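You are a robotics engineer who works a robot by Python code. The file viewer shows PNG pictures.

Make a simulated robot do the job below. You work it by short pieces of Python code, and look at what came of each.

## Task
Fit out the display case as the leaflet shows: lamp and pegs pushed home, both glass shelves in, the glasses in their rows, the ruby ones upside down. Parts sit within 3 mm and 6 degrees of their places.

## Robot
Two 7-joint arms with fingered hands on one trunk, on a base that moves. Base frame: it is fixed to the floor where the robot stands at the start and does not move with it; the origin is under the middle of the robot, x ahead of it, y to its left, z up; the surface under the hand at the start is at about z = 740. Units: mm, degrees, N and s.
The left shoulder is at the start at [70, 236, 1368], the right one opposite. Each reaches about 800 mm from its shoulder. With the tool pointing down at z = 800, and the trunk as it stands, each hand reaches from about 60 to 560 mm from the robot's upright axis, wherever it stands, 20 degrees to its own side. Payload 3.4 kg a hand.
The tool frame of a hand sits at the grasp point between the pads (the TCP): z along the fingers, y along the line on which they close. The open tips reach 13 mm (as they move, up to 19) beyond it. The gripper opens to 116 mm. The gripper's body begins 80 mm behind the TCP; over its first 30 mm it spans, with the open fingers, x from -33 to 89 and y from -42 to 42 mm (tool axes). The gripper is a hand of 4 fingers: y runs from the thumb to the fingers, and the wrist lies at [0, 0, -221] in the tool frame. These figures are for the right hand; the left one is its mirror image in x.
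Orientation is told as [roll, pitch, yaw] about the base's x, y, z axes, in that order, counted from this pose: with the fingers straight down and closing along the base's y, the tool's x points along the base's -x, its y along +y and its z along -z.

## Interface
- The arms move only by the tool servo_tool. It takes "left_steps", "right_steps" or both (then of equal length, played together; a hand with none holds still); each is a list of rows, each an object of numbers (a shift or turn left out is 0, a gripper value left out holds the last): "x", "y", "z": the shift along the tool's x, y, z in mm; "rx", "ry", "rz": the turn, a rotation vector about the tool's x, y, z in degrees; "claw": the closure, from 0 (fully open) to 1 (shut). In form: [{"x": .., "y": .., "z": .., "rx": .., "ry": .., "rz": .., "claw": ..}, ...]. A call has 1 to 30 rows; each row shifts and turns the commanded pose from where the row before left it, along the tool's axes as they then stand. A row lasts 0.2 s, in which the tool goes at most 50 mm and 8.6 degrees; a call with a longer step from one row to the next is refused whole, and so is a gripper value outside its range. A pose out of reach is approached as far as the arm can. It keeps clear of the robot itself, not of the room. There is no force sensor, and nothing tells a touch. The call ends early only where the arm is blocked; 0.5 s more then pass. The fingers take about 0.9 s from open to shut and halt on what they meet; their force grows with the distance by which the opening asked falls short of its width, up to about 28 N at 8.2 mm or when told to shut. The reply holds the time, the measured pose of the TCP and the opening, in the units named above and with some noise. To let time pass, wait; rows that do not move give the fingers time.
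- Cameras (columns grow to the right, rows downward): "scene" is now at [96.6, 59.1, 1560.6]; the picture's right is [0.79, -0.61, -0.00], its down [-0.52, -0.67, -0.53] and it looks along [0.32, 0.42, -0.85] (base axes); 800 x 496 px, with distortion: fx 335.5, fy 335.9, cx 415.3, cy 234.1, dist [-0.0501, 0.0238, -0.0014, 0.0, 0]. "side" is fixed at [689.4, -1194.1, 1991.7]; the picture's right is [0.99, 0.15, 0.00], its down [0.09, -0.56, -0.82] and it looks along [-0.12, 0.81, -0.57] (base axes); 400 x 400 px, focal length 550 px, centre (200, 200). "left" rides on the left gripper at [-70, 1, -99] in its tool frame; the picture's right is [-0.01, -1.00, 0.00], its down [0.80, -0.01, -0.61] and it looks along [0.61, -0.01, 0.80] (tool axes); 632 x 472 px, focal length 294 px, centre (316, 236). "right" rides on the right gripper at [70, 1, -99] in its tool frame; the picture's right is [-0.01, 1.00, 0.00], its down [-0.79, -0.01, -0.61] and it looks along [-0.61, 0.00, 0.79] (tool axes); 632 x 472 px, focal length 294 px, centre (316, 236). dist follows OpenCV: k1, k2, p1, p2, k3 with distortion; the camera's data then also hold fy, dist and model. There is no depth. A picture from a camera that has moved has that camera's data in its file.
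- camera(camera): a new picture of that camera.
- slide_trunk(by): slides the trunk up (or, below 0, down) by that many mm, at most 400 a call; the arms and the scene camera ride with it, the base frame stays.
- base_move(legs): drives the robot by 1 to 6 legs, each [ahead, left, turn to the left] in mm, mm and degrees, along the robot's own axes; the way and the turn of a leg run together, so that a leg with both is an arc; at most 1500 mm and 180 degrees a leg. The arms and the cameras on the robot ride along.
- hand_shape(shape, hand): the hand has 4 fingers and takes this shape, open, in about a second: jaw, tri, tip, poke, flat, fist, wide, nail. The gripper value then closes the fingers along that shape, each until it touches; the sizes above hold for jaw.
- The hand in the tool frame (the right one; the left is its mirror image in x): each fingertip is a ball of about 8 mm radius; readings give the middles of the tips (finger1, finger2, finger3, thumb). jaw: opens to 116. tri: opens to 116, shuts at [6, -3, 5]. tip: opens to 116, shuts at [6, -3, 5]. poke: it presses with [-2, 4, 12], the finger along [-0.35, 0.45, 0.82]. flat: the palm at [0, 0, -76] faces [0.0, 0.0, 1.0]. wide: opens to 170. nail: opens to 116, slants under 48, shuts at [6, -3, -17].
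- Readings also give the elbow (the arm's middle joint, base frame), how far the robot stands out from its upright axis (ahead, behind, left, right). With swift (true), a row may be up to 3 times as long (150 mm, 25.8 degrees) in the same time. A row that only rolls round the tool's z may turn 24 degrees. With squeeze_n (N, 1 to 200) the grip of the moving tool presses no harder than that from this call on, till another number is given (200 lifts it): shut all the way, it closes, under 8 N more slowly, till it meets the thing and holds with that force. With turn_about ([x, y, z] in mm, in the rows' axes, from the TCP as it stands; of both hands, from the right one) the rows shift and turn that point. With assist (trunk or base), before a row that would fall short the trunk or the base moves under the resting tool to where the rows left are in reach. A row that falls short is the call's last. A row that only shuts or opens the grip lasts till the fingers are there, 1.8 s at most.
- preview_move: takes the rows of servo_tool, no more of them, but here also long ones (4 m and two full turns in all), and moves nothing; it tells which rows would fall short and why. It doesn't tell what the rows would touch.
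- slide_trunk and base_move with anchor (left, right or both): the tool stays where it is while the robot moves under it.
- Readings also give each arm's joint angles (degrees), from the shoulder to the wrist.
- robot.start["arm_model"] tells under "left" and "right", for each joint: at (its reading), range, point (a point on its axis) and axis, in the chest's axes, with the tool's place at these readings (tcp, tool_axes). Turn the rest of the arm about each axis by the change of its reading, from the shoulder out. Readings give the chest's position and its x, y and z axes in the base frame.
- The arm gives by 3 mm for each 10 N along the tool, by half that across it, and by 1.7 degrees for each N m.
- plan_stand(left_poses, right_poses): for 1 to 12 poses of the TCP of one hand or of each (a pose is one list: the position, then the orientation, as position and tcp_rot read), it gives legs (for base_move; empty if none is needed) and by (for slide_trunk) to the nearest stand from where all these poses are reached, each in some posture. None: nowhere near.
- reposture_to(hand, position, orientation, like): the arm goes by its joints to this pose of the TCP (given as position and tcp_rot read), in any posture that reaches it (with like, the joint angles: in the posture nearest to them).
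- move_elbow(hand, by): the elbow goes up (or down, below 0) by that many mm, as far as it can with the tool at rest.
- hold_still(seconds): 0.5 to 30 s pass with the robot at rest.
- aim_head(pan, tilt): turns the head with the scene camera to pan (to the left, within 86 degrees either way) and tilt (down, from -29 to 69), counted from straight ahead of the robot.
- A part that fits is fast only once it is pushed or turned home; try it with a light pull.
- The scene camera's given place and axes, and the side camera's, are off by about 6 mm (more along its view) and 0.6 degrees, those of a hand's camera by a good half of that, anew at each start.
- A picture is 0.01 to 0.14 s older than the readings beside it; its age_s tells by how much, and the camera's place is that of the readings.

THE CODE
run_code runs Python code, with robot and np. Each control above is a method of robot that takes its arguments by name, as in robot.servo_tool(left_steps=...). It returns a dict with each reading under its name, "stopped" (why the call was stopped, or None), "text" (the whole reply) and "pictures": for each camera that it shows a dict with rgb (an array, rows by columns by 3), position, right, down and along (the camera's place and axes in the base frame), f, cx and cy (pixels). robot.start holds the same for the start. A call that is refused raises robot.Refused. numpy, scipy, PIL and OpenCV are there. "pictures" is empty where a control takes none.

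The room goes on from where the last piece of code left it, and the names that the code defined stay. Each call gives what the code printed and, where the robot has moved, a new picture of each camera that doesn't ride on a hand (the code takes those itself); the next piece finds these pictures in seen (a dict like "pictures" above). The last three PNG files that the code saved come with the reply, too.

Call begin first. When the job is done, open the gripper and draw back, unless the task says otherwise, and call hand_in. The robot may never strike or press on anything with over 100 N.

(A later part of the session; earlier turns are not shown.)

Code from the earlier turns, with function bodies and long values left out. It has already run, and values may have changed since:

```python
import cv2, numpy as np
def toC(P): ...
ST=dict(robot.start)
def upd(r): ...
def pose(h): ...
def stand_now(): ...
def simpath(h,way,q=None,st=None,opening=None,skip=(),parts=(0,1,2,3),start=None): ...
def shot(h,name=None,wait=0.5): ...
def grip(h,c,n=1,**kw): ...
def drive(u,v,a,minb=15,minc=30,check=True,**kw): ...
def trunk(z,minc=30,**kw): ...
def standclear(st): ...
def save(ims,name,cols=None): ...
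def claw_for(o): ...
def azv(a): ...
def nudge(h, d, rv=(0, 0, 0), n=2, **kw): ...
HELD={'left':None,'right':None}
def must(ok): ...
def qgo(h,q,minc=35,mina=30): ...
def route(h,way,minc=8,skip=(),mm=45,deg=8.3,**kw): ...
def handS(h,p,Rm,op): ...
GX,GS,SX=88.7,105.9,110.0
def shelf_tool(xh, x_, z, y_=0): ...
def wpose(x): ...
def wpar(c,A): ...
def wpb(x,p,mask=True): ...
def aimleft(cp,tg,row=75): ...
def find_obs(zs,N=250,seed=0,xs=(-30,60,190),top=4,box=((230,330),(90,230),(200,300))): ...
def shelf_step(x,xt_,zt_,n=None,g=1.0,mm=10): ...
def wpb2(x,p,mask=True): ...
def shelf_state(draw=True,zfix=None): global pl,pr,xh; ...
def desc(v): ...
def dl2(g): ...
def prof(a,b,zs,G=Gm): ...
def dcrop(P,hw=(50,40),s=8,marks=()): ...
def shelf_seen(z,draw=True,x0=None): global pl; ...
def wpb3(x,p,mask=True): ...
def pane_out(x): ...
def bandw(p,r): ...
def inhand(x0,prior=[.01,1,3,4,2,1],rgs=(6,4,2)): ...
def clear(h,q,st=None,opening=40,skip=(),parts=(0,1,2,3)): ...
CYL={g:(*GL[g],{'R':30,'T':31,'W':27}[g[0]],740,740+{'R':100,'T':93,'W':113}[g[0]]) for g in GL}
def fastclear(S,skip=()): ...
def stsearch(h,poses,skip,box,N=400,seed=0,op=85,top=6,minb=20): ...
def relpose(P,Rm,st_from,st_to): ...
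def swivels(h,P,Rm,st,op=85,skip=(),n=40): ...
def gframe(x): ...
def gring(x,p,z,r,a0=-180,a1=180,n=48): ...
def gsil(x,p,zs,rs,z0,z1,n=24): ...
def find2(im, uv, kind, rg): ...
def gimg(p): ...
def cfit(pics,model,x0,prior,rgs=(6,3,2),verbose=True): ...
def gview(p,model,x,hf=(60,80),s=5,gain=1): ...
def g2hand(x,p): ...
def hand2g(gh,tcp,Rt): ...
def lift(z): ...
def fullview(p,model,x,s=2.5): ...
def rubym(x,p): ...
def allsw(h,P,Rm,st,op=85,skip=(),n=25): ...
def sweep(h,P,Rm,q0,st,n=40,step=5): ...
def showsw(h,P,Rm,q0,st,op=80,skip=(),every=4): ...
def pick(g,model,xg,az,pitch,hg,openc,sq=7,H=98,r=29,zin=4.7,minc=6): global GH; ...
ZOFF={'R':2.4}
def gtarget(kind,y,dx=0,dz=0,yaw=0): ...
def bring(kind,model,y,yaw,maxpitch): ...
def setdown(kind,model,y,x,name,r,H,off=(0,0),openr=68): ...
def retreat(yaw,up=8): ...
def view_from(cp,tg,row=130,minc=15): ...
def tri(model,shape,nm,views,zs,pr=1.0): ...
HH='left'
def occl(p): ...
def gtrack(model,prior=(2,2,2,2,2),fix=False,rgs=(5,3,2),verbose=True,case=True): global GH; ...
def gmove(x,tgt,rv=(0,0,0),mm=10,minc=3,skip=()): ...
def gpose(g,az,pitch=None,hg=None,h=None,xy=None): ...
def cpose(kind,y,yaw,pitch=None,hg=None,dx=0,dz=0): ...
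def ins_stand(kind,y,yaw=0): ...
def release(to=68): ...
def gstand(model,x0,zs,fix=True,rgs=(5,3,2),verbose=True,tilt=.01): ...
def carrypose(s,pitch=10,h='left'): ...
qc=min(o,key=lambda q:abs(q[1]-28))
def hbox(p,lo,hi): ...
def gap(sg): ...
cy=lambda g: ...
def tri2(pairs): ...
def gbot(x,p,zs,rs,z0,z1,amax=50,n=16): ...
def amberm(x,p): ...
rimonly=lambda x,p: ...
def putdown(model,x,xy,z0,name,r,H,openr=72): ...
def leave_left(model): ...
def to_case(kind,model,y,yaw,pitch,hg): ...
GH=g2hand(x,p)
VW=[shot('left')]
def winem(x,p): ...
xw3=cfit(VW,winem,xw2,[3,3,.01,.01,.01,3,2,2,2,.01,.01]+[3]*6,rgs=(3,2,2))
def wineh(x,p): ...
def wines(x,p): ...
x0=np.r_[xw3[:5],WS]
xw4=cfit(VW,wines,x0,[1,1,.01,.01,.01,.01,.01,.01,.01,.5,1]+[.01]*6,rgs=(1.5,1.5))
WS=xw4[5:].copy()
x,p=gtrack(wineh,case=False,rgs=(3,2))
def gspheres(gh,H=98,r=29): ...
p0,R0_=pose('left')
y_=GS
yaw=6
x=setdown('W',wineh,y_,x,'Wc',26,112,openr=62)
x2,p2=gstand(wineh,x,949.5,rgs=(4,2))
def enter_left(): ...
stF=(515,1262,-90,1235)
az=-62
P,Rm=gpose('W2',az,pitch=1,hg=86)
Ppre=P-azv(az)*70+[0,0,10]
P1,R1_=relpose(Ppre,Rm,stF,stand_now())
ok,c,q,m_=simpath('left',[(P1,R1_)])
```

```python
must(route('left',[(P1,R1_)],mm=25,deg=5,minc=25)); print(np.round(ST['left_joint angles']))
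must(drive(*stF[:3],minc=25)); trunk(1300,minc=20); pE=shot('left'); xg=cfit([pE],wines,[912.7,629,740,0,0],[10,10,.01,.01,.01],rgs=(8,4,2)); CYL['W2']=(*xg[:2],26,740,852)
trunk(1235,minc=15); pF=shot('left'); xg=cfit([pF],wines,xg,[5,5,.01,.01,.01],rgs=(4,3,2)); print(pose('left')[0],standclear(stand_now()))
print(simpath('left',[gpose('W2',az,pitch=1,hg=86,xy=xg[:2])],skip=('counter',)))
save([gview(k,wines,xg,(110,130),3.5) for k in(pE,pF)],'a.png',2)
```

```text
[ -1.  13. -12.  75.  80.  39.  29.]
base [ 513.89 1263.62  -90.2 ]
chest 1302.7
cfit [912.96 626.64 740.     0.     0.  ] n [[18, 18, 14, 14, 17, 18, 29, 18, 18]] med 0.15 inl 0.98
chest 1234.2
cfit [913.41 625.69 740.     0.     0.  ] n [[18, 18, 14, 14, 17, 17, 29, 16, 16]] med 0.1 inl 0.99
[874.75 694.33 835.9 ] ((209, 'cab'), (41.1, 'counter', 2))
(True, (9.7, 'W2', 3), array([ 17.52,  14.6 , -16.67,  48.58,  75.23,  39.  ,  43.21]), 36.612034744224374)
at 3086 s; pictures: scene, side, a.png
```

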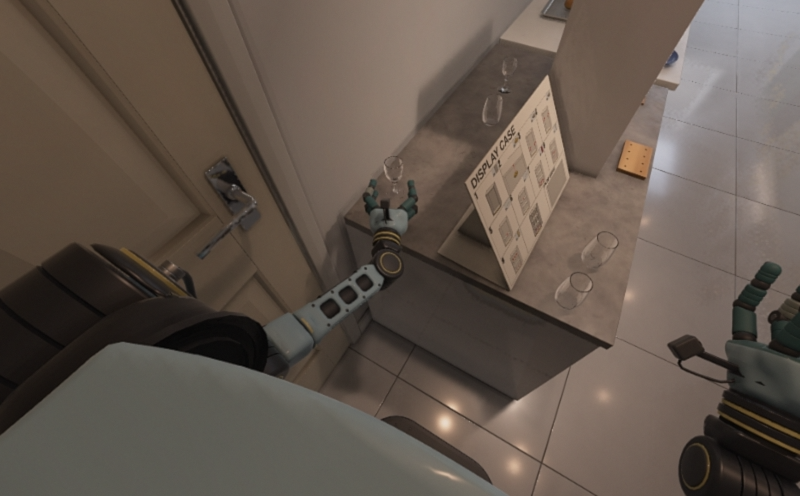

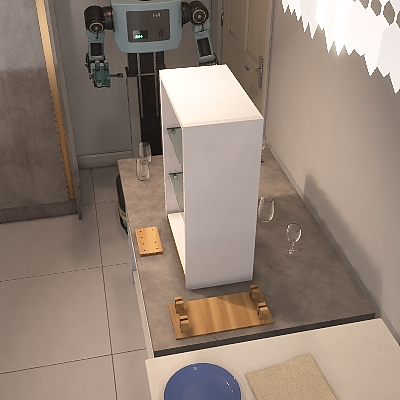

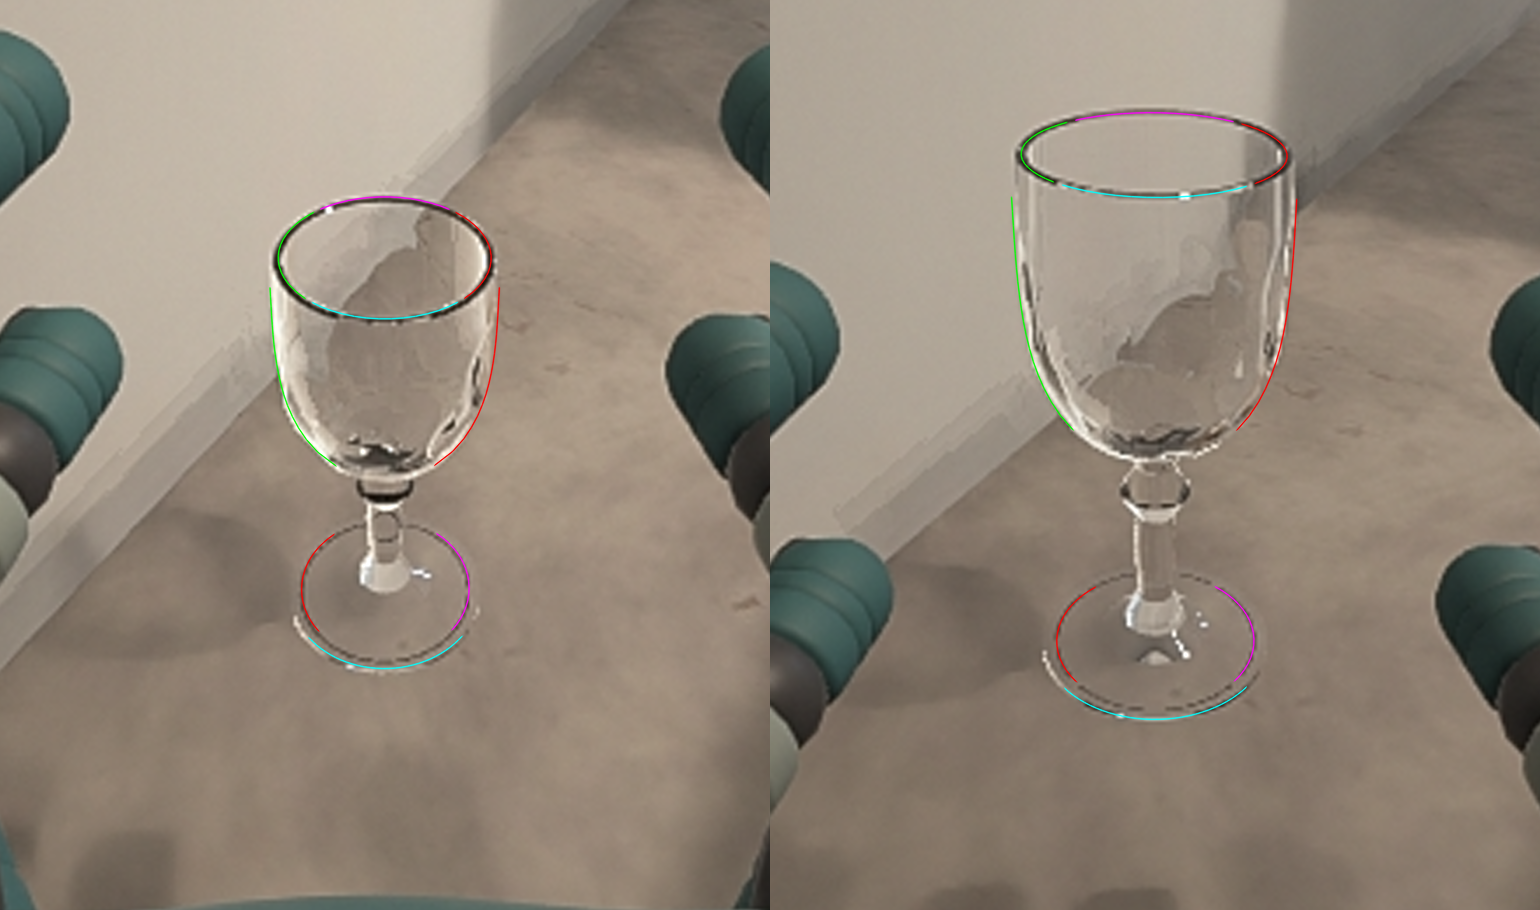

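```python
x=pick('W2',wineh,xg,az,1,86,57,sq=6,H=111,r=26)
if abs(x[3])<3 and abs(x[4])<3 and x[2]>746:
    p0,R0_=pose('left'); must(route('left',[(p0+[-45,55,45],R0_)],mm=12,skip=('counter',))); print(toC(ST['left_elbow']),standclear(stand_now()))
```

```text
left at [909.87 630.18 825.4 ] err [ 1.43 -0.51  0.68] [ 0.08  0.07 -0.2 ] open 72.5
glass [914.36 623.22 739.27] q [  0.71 106.  ] err in tool [-0.36  0.44  4.22]
glass [915.6  623.25 738.65] q [  0.72 109.  ] err in tool [-0.95  0.6   0.28]
36.6 [[-19.4, 27.7, 4.9], [19.2, 24.1, 5.0], [19.3, -23.7, 3.3], [-19.0, -27.5, 4.1]]
glass [915.4  623.16 739.31] tilt [-1.49 -0.48] q [ 0.88 83.  ] | hand [85.62  0.11  6.34] -2.5 36.3 | fix None
glass [913.8  625.14 750.74] tilt [-0.52  0.11] q [  0.86 100.  ] | hand [85.19  0.31  3.27] -1.4 36.3 | fix None
[ 792.15 1173.2   963.3 ] ((209, 'cab'), (55.5, 'counter', 3))
at 3099 s; pictures: scene, side, a.png
```

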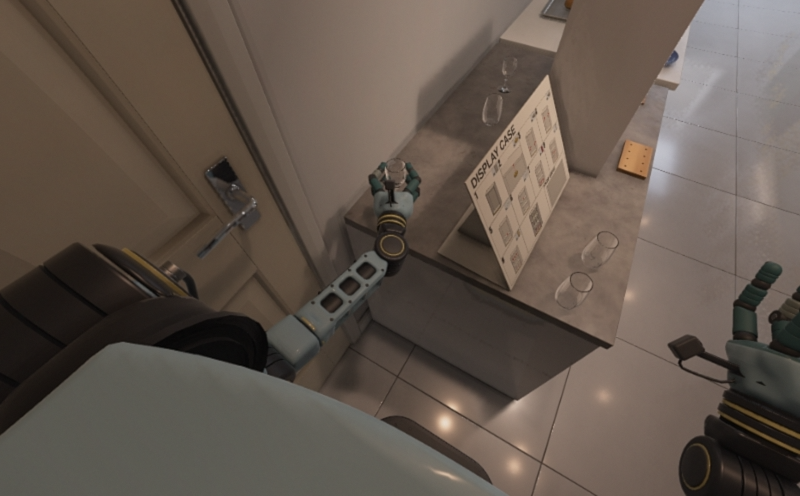

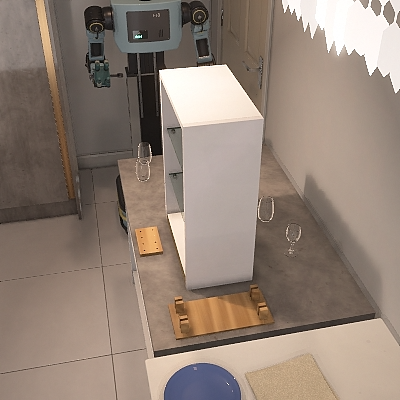

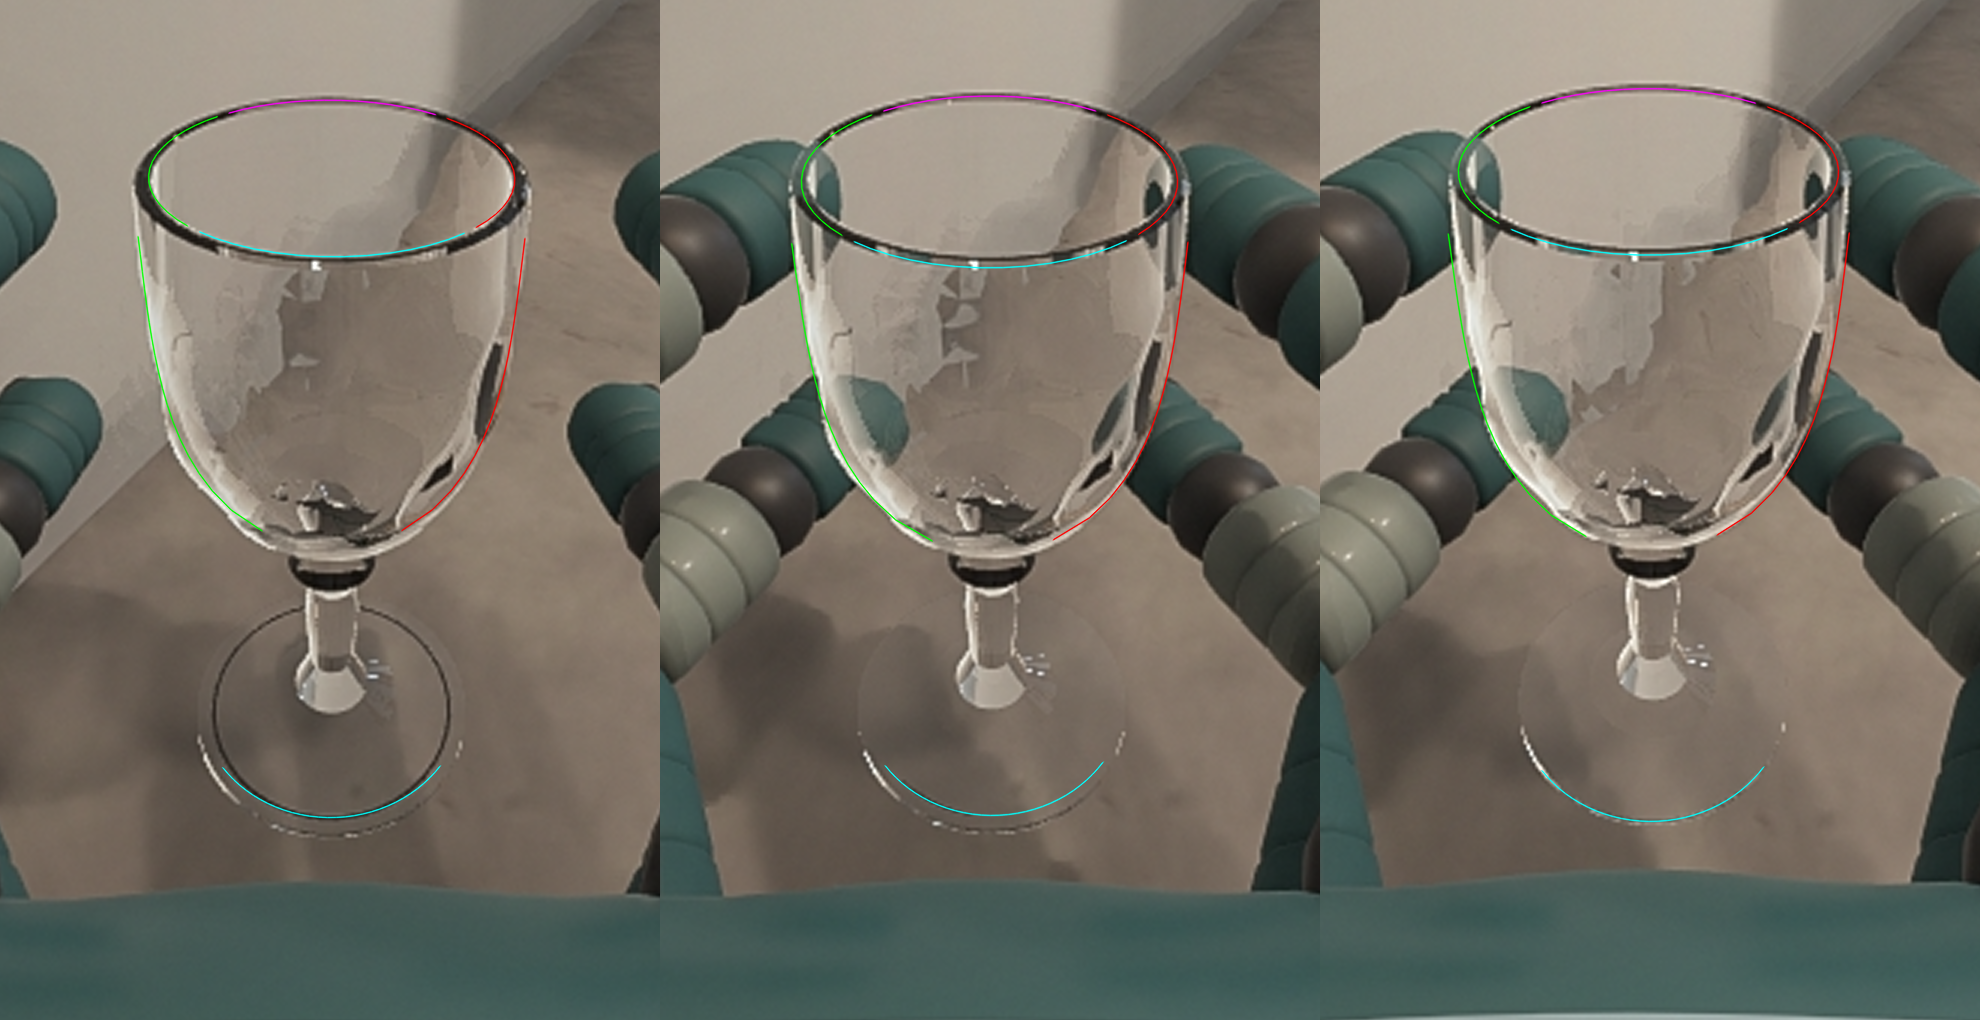

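```python
x,p1=gtrack(wineh,case=False,rgs=(3,2)); upd(robot.hold_still(seconds=10)); x,p2=gtrack(wineh,case=False,rgs=(3,2))
print(np.abs(p1['rgb'][150:370,250:380].astype(float)-p2['rgb'][150:370,250:380]).mean(),ST['left_fingertips'])
save([gview(p2,wineh,x,(110,170),3)],'a.png')
```

```text
glass [868.76 681.2  796.76] tilt [-0.41  0.26] q [ 0.87 97.  ] | hand [85.16  0.06  2.96] -1.3 36.1 | fix None
glass [868.82 682.48 796.77] tilt [0.47 0.23] q [  0.84 106.  ] | hand [85.18  0.69  1.81] -0.5 35.9 | fix None
16.7259324009324 [[-19.4, 27.7, 4.9], [18.9, 24.1, 3.8], [19.3, -23.7, 3.3], [-17.8, -27.2, 4.8]]
at 3110 s; pictures: scene, side, a.png
```

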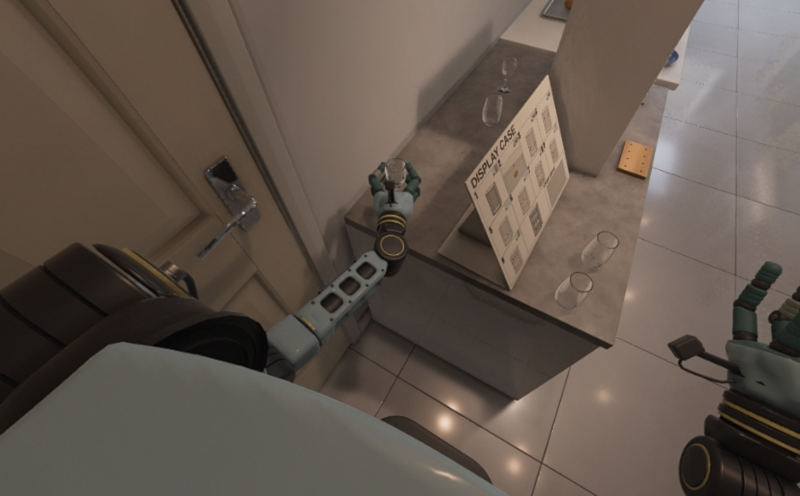

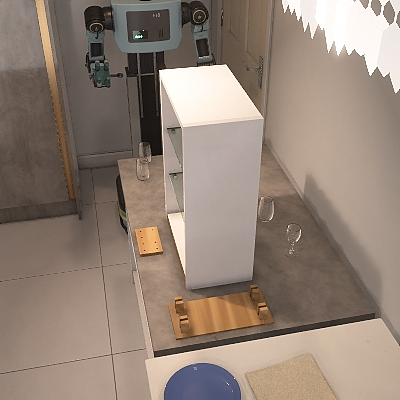

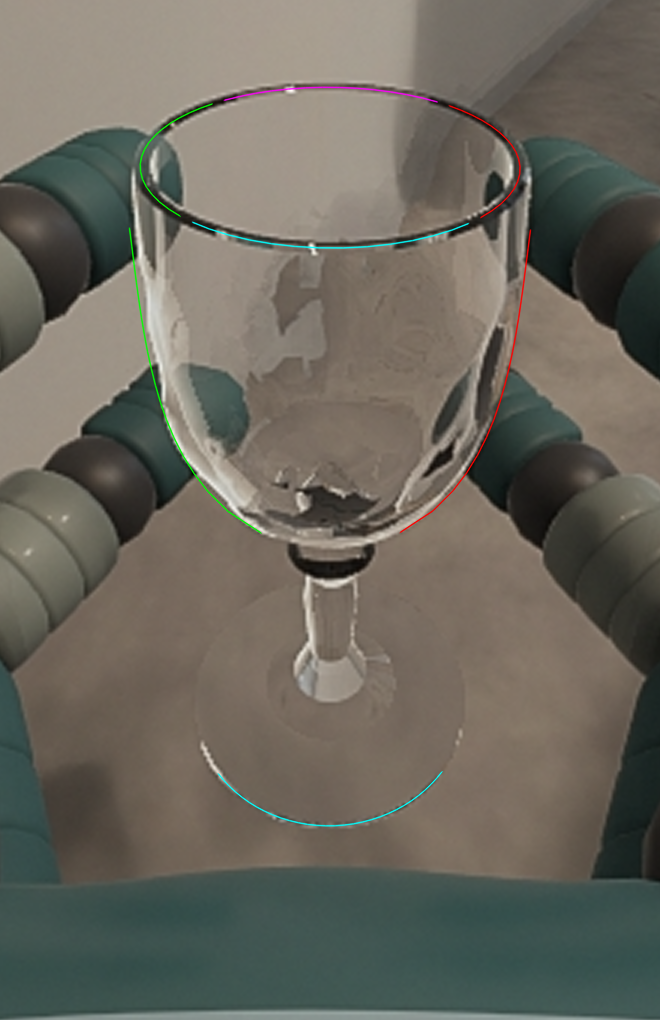

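```python
import inspect
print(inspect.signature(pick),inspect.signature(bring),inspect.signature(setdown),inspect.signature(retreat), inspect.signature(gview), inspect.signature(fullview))
print(stand_now(), pose('left'), ST['left_joint angles'], ST['left_opening'])
x,p=gtrack(wineh,case=False)
print(x)
import dis
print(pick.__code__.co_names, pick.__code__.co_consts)
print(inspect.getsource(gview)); 
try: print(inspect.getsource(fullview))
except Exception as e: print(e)
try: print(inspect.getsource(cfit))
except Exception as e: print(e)
print(WS)
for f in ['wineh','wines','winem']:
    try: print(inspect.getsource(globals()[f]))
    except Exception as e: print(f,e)
```

```text
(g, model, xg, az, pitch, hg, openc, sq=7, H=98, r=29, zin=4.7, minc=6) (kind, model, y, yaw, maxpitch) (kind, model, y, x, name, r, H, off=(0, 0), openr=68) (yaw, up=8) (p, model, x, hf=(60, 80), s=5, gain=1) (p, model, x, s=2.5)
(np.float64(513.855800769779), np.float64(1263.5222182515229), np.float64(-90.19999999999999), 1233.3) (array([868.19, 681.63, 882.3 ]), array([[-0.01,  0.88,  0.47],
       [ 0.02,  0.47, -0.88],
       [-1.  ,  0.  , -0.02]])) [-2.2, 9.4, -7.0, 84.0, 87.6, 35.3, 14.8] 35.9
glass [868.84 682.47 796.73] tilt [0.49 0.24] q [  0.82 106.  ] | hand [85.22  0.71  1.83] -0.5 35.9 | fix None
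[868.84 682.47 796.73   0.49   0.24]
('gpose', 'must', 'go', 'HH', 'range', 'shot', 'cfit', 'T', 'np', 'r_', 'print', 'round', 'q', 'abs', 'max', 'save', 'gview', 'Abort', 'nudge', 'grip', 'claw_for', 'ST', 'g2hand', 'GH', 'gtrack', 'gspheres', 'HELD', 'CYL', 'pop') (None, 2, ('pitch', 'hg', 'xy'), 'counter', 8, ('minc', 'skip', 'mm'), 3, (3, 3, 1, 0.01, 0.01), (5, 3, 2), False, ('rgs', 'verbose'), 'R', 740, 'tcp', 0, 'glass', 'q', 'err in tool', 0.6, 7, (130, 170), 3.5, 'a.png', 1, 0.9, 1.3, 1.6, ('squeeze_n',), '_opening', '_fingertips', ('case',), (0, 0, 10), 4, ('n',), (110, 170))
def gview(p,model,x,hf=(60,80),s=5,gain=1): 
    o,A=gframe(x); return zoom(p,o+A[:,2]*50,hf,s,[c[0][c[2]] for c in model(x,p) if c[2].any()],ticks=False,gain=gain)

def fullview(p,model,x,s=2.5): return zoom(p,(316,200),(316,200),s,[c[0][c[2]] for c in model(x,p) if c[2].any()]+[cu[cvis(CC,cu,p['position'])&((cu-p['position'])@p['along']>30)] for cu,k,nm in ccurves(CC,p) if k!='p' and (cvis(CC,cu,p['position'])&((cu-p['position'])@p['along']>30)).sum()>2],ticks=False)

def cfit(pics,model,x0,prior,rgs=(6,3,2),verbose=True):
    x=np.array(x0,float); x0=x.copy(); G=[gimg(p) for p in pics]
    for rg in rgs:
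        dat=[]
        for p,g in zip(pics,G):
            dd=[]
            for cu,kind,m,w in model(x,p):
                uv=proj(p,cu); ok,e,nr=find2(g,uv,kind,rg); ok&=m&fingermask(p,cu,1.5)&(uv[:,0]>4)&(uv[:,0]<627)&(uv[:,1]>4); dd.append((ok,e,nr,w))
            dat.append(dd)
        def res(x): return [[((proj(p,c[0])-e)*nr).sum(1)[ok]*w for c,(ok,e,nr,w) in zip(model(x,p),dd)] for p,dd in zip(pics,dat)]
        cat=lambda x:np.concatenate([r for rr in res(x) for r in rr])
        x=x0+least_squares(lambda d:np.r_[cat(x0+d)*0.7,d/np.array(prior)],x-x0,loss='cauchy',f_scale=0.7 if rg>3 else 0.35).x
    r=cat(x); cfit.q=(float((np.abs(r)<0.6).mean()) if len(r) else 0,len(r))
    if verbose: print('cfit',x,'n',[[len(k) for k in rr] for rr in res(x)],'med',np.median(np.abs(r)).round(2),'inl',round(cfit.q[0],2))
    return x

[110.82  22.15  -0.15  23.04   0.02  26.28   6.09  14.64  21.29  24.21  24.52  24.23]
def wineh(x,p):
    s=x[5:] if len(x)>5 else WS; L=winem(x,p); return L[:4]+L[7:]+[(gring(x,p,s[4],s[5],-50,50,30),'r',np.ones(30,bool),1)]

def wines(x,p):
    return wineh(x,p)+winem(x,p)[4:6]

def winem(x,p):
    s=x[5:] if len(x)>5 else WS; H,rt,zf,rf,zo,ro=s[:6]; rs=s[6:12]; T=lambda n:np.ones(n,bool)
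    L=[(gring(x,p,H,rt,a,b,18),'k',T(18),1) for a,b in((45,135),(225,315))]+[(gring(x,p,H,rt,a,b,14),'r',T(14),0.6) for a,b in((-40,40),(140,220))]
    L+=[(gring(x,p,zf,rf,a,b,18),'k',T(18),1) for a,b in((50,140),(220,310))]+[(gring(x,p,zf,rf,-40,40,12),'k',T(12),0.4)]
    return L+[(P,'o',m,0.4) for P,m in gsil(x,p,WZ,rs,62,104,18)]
at 3110 s; pictures: scene, side
```

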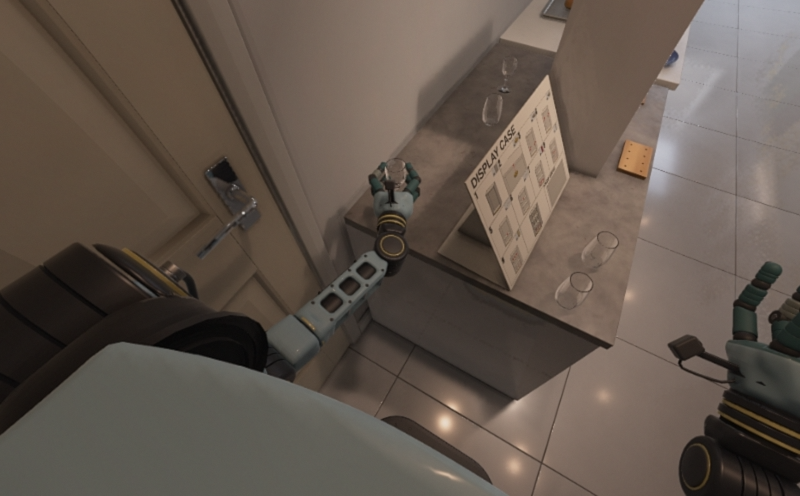

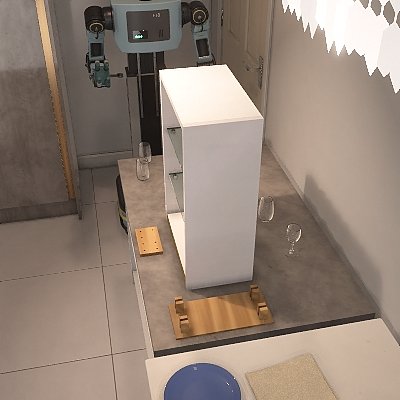

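```python
save(gview(p,wineh,x,(130,170),3.5),'a.png')
p0,Ra=pose('left')
for xy in [(865,680),(868.8,682.5),(855,690),(840,690)]:
    d=np.r_[xy,743.7]-x[:3]
    print(xy,simpath('left',[(p0+d,Ra)],skip=('counter',))[:3])
print(CYL); print(ST['left_fingertips'])
```

```text
(865, 680) (True, (73.3, 'handle', 0), array([  3.71,  10.73, -13.02,  67.68,  78.26,  40.68,  31.07]))
(868.8, 682.5) (True, (72.0, 'handle', 0), array([  3.13,  11.19, -12.76,  68.29,  78.38,  40.44,  31.23]))
(855, 690) (True, (71.3, 'leafbase', 2), array([  1.53,   9.94, -13.16,  70.26,  78.26,  41.47,  29.77]))
(840, 690) (True, (61.4, 'leafbase', 2), array([  1.73,   8.46, -14.06,  70.18,  78.02,  42.64,  28.72]))
{'T1': (np.float64(391.10943113505164), np.float64(583.108198374709), 30, 740, 833), 'T3': (807, 214, 31, 740, 833), 'W3': (837, 4, 27, 740, 853), 'Ra': (np.float64(533.7773685953547), np.float64(-11.403072026668196), 29, 770, 868), 'Rb': (np.float64(532.625120347531), np.float64(95.33316295797177), 29, 770, 868), 'T2': (np.float64(415.3471072343343), np.float64(714.9039334779638), 29, 740, 833), 'Rc': (np.float64(531.9939767132976), np.float64(201.97604942051507), 29, 770, 868), 'Wc': (np.float64(534.4030321761323), np.float64(199.7058857245223), 26, 949.6, 1061.6)}
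[[-19.4, 27.7, 4.9], [18.9, 24.1, 3.8], [19.3, -23.7, 3.3], [-17.8, -27.2, 4.8]]
at 3110 s; pictures: none, as the robot has not moved
```

```python
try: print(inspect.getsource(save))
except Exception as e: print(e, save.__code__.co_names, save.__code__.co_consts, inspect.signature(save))
import os; print(os.getcwd(), os.listdir('.')[:30])
im=gview(p,wineh,x,(130,170),3.5); print(type(im), getattr(im,'shape',None) or im.size)
save(im,'b.png')
```

```text
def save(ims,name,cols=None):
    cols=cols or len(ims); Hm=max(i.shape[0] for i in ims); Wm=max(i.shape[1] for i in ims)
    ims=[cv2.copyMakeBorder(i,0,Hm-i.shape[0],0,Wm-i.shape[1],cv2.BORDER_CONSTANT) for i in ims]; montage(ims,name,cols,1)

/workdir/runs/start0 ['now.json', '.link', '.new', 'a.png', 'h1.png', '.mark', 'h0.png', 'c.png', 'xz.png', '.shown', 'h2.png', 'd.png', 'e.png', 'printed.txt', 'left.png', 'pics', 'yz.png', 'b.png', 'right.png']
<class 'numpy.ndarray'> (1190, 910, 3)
at 3110 s; pictures: none, as the robot has not moved
```

```python
im0=gview(p,wineh,x,(130,170),3)
x=putdown(wineh,x,(862,682),739.7,'W2',26,112,openr=66)
xs,p=gstand(wines,x,739.7,fix=False)
print(xs,cfit.q)
save([im0,gview(p,wines,xs,(130,170),3)],'a.png')
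```

```text
(75.1, 'handle', 0)
glass [862.34 681.76 743.42] tilt [0.48 0.16] q [  0.81 108.  ] | hand [85.12  0.74  1.68] -0.5 35.9 | fix None
glass [862.24 681.43 740.36] tilt [0.1  0.02] q [  0.88 107.  ] | hand [84.78  0.68  1.99] -0.7 35.9 | fix None
open 65.6
stands [421.65 585.3  740.31] q [  0.84 153.  ] | fix None cam [815. 767. 894.]
[862.09 682.   740.31   0.     0.  ] (0.8431372549019608, 153)
at 3117 s; pictures: scene, side, a.png
```

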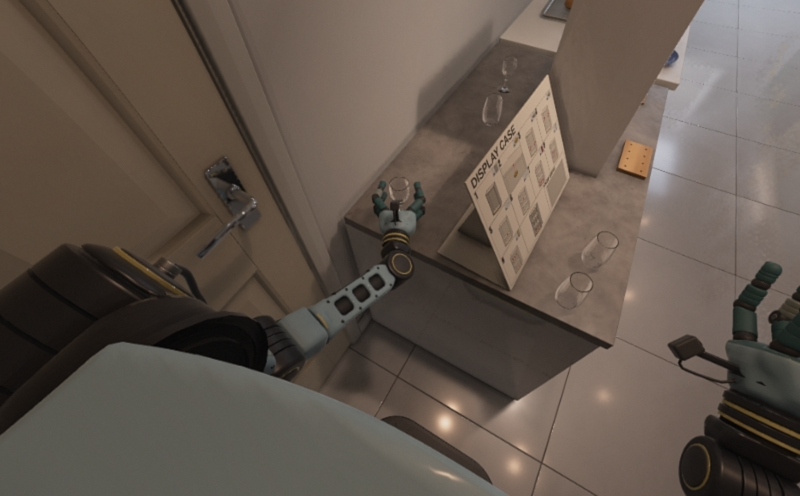

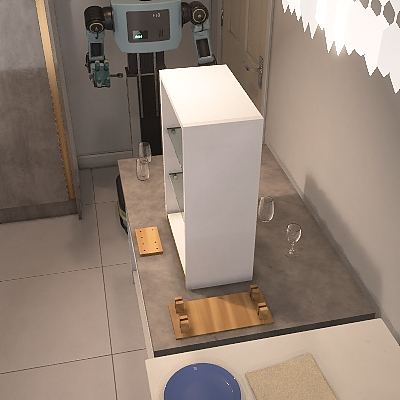

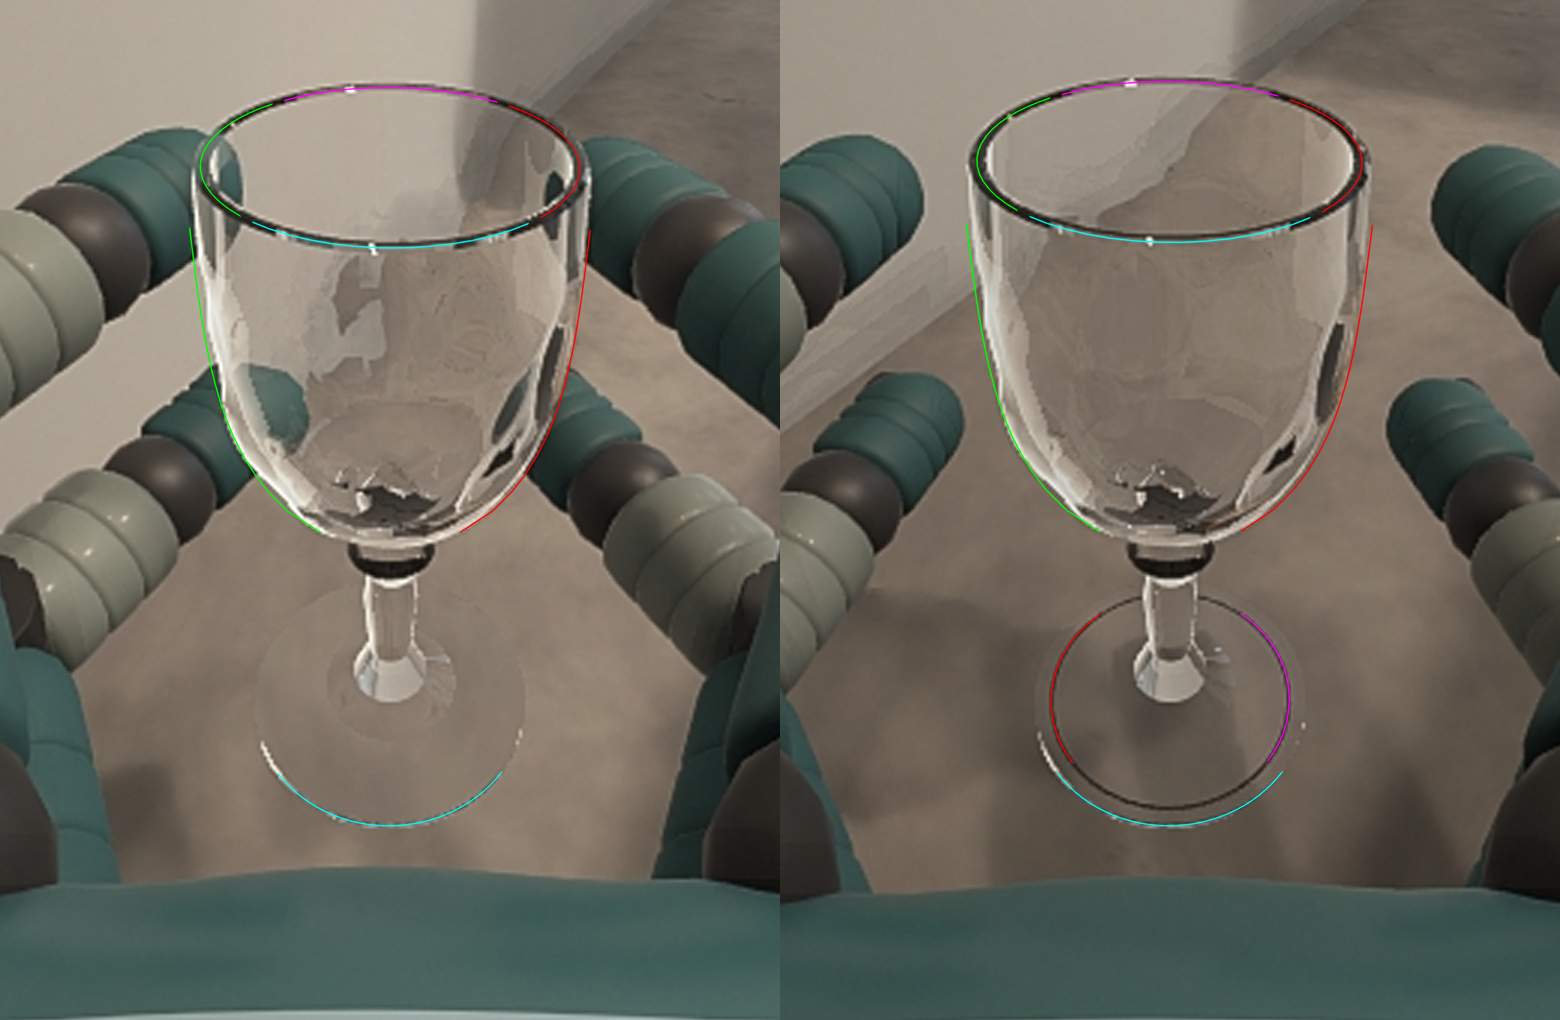

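```python
def centre(xg,model,hg,zin=4.7,n=3):
    for i in range(n):
        xs,p=gstand(model,xg,740.0,fix=False,verbose=False); xg=xs
        e=p['R'].T@(np.r_[xs[:2],xs[2]+hg]-p['tcp'])-[0,0,zin]; print('glass',xs[:3],np.round(cfit.q,2),'err in tool',e)
        if np.abs(e).max()<0.6: break
        assert np.abs(e).max()<7
        nudge(HH,p['R']@e,n=2)
    return xs,p
xs,p=centre(xs,wines,86,zin=4.5)
print(ST['left_fingertips'])
save([gview(p,wines,xs,(130,170),3)],'a.png')
```

```text
glass [862.13 681.94 740.29] [  0.84 152.  ] err in tool [-2.76  0.8  -3.51]
glass [861.97 681.05 739.52] [  0.9 156. ] err in tool [-0.21 -0.4  -0.27]
[[-18.8, 40.8, 4.1], [19.1, 39.4, 3.6], [18.7, -39.1, 3.8], [-18.0, -41.0, 4.3]]
at 3118 s; pictures: scene, side, a.png
```

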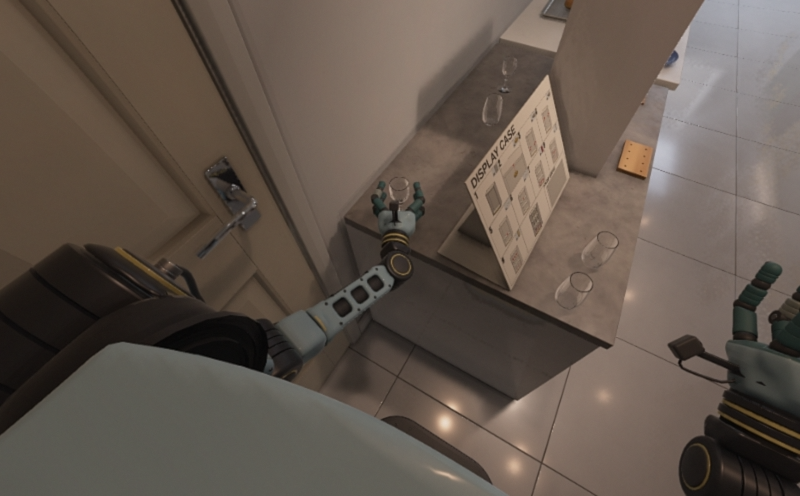

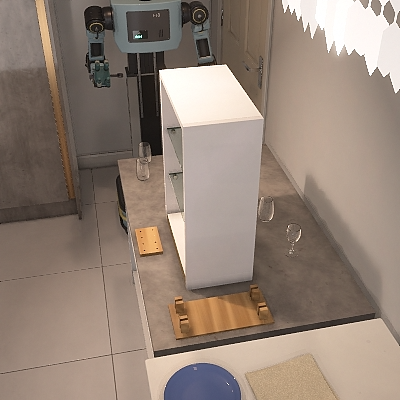

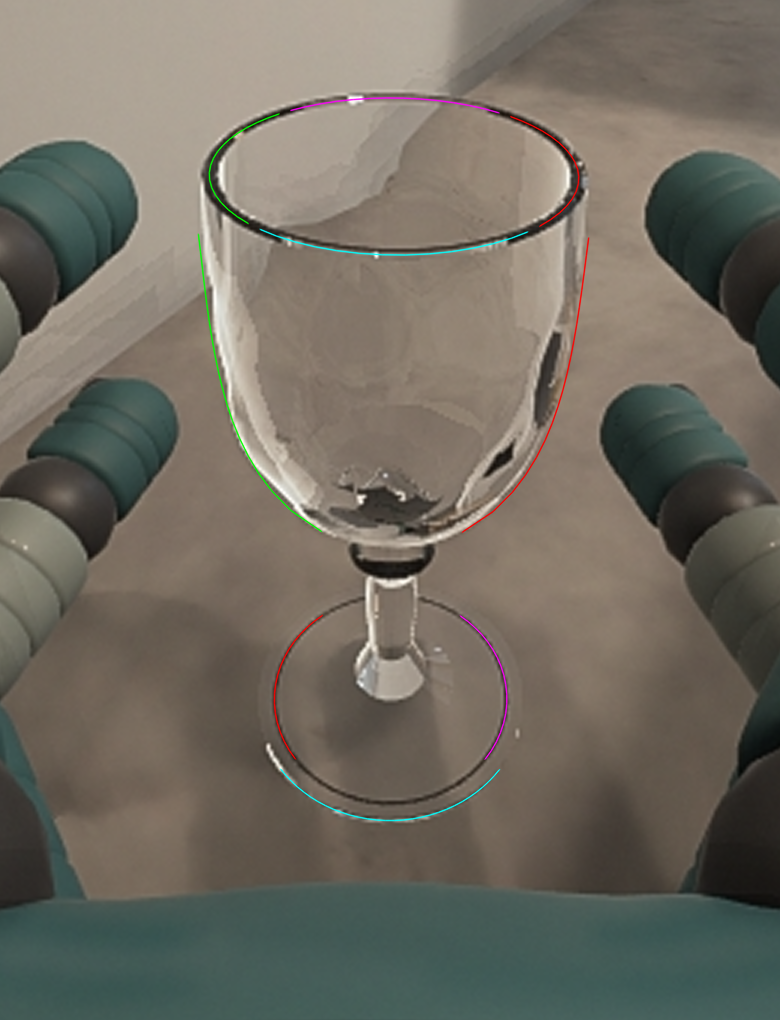

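```python
import io
b=io.StringIO(); dis.dis(pick,file=b); L=b.getvalue().split('\n')
i=[k for k,l in enumerate(L) if 'squeeze_n' in l][0]
print('\n'.join(l[12:] for l in L[i-45:i+110]))
```

```text
(h, c, n=1, **kw)
  LOAD_CONST               1 (2)
  BINARY_SUBSCR
  CALL                     1
  LOAD_CONST              25 (1.3)
  COMPARE_OP              18 (bool(<))
  POP_JUMP_IF_FALSE       20 (to L4)
  LOAD_GLOBAL             27 (abs + NULL)
  LOAD_FAST               16 (e)
  LOAD_CONST              14 (0)
  BINARY_SUBSCR
  CALL                     1
  LOAD_CONST              26 (1.6)
  COMPARE_OP              18 (bool(<))
  POP_JUMP_IF_FALSE        2 (to L4)
  POP_TOP
  JUMP_FORWARD            36 (to L7)

  LOAD_FAST               14 (k)
  LOAD_CONST               1 (2)
  COMPARE_OP              18 (bool(<))
  POP_JUMP_IF_TRUE         3 (to L5)
  EXTENDED_ARG             1
  JUMP_BACKWARD          304 (to L1)
  LOAD_GLOBAL             37 (nudge + NULL)
  LOAD_GLOBAL              6 (HH)
  LOAD_FAST               15 (p)
  LOAD_CONST              11 ('R')
  BINARY_SUBSCR
  LOAD_FAST               16 (e)
  BINARY_OP                4 (@)
  CALL                     2
  POP_TOP
  EXTENDED_ARG             1
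  JUMP_BACKWARD          329 (to L1)

  END_FOR
  POP_TOP

  LOAD_GLOBAL             39 (grip + NULL)
  LOAD_GLOBAL              6 (HH)
  LOAD_GLOBAL             41 (claw_for + NULL)
  LOAD_FAST                6 (openc)
  CALL                     1
  LOAD_CONST               1 (2)
  LOAD_FAST                7 (sq)
  LOAD_CONST              27 (('squeeze_n',))
  CALL_KW                  4
  POP_TOP
  LOAD_GLOBAL             39 (grip + NULL)
  LOAD_GLOBAL              6 (HH)
  LOAD_CONST              23 (1)
  LOAD_CONST               6 (3)
  LOAD_FAST                7 (sq)
  LOAD_CONST              27 (('squeeze_n',))
  CALL_KW                  4
  POP_TOP
  LOAD_GLOBAL             21 (print + NULL)
  LOAD_GLOBAL             42 (ST)
  LOAD_GLOBAL              6 (HH)
  LOAD_CONST              28 ('_opening')
  BINARY_OP                0 (+)
  BINARY_SUBSCR
  LOAD_GLOBAL             42 (ST)
  LOAD_GLOBAL              6 (HH)
  LOAD_CONST              29 ('_fingertips')
  BINARY_OP                0 (+)
  BINARY_SUBSCR
  CALL                     2
  POP_TOP

  LOAD_GLOBAL             45 (g2hand + NULL)
  LOAD_FAST                2 (xg)
  LOAD_FAST_CHECK         15 (p)
  CALL                     2
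  STORE_GLOBAL            23 (GH)
  LOAD_GLOBAL             49 (gtrack + NULL)
  LOAD_FAST                1 (model)
  LOAD_CONST               9 (False)
  LOAD_CONST              30 (('case',))
  CALL_KW                  2
  UNPACK_SEQUENCE          2
  STORE_FAST              17 (x1)
  STORE_FAST              18 (p1)
  LOAD_FAST               17 (x1)
  LOAD_CONST               1 (2)
  BINARY_SUBSCR
  STORE_FAST              19 (z1)

  LOAD_GLOBAL             37 (nudge + NULL)
  LOAD_GLOBAL              6 (HH)
  BUILD_LIST               0
  LOAD_CONST              31 ((0, 0, 10))
  LIST_EXTEND              1
  LOAD_CONST              32 (4)
  LOAD_CONST              33 (('n',))
  CALL_KW                  3
  POP_TOP
  LOAD_GLOBAL             49 (gtrack + NULL)
  LOAD_FAST                1 (model)
  LOAD_CONST               9 (False)
  LOAD_CONST              30 (('case',))
  CALL_KW                  2
  UNPACK_SEQUENCE          2
  STORE_FAST              20 (x2)
  STORE_FAST              21 (p2)

  LOAD_GLOBAL             31 (save + NULL)
  LOAD_GLOBAL             33 (gview + NULL)
  LOAD_FAST_LOAD_FAST    241 (p, model)
  LOAD_FAST                2 (xg)
  LOAD_CONST              34 ((110, 170))
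  LOAD_CONST               6 (3)
  CALL                     5
  LOAD_GLOBAL             33 (gview + NULL)
  LOAD_FAST               18 (p1)
  LOAD_FAST                1 (model)
  LOAD_FAST               17 (x1)
  LOAD_CONST              34 ((110, 170))
  LOAD_CONST               6 (3)
  CALL                     5
  LOAD_GLOBAL             33 (gview + NULL)
  LOAD_FAST               21 (p2)
  LOAD_FAST                1 (model)
  LOAD_FAST               20 (x2)
  LOAD_CONST              34 ((110, 170))
  LOAD_CONST               6 (3)
  CALL                     5
  BUILD_LIST               3
  LOAD_CONST              22 ('a.png')
  LOAD_CONST               6 (3)
  CALL                     3
  POP_TOP

  LOAD_GLOBAL             51 (gspheres + NULL)
  LOAD_GLOBAL             46 (GH)
  LOAD_FAST_LOAD_FAST    137 (H, r)
  CALL                     3
  LOAD_GLOBAL             52 (HELD)
  LOAD_GLOBAL              6 (HH)
  STORE_SUBSCR
  LOAD_GLOBAL             54 (CYL)
  LOAD_ATTR               57 (pop + NULL|self)
  LOAD_FAST                0 (g)
  CALL                     1
  POP_TOP
  LOAD_FAST               20 (x2)
  RETURN_VALUE
at 3118 s; pictures: none, as the robot has not moved
```

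```python
def take(g,xg,p,model,openc,sq,H,r):
    global GH
    grip(HH,claw_for(openc),2,squeeze_n=sq); grip(HH,1,3,squeeze_n=sq); print(ST[HH+'_opening'],ST[HH+'_fingertips'])
    GH=g2hand(xg,p); x1,p1=gtrack(model,case=False)
    nudge(HH,[0,0,10],n=4); x2,p2=gtrack(model,case=False)
    HELD[HH]=gspheres(GH,H,r); CYL.pop(g)
    upd(robot.hold_still(seconds=8)); x3,p3=gtrack(model,case=False); print(ST[HH+'_fingertips'])
    save([gview(p1,model,x1,(110,170),2.8),gview(p2,model,x2,(110,170),2.8),gview(p3,model,x3,(110,170),2.8)],'a.png',3)
    return x3
x=take('W2',xs,p,wineh,56,6,112,26)
```

```text
36.4 [[-18.3, 26.4, 5.4], [19.1, 24.1, 5.0], [19.1, -24.0, 5.4], [-17.5, -28.1, 5.1]]
glass [862.13 681.21 739.74] tilt [-0.25  0.07] q [ 0.84 96.  ] | hand [85.45 -0.29  5.56] -1.2 36.8 | fix None
glass [861.86 681.97 750.19] tilt [-0.34  0.05] q [ 0.85 96.  ] | hand [85.49 -0.3   5.8 ] -1.3 36.8 | fix None
glass [861.59 682.23 750.19] tilt [-0.11  0.16] q [ 0.81 96.  ] | hand [85.5  -0.4   5.45] -1.0 36.8 | fix None
[[-18.3, 26.4, 5.4], [19.4, 22.7, 4.0], [18.7, -23.8, 4.0], [-18.2, -27.1, 4.8]]
at 3131 s; pictures: scene, side, a.png
```

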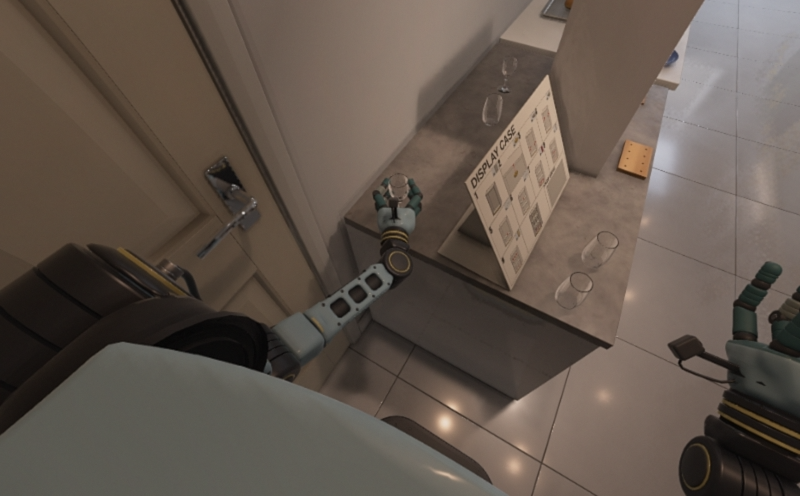

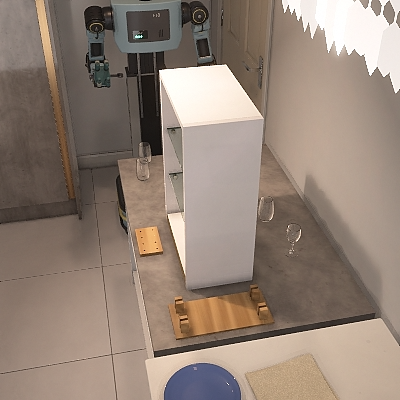

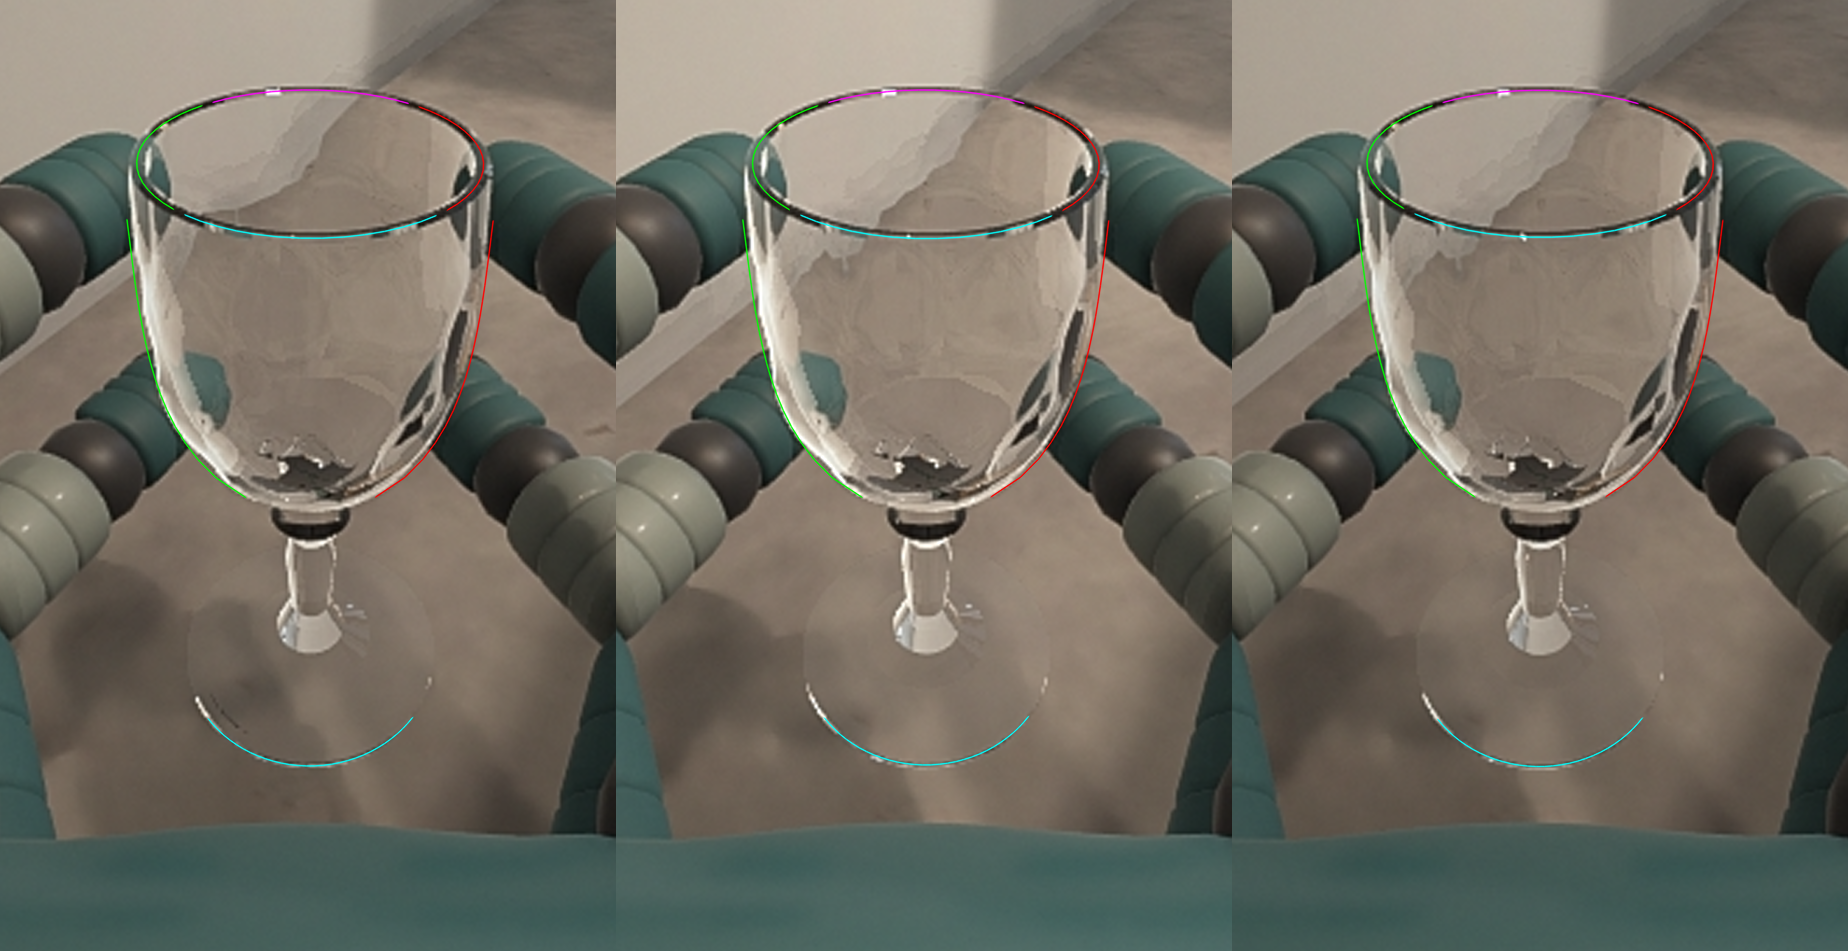

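```python
s0=np.array(stand_now())
cs=[min(clear(h,ST[h+'_joint angles'],tuple(np.r_[s0[:3],zz]),ST[h+'_opening'],skip=('counter',)) for h in ('left','right')) for zz in np.linspace(s0[3],1433,9)]
print(cs)
if min(c[0] for c in cs)>25:
    lift(1433); x,p=gtrack(wineh,case=False)
```

```text
[(79.5, 'handle', 0), (79.5, 'handle', 0), (79.5, 'handle', 0), (79.5, 'handle', 0), (79.5, 'handle', 0), (79.5, 'handle', 0), (79.6, 'handle', 0), (81.4, 'leaf4', 2), (85.7, 'handle', 1)]
chest 1431.0 None
glass [862.81 681.49 949.73] tilt [0.   0.29] q [ 0.77 98.  ] | hand [85.55 -0.49  5.36] -0.9 36.8 | fix None
at 3135 s; pictures: scene, side
```

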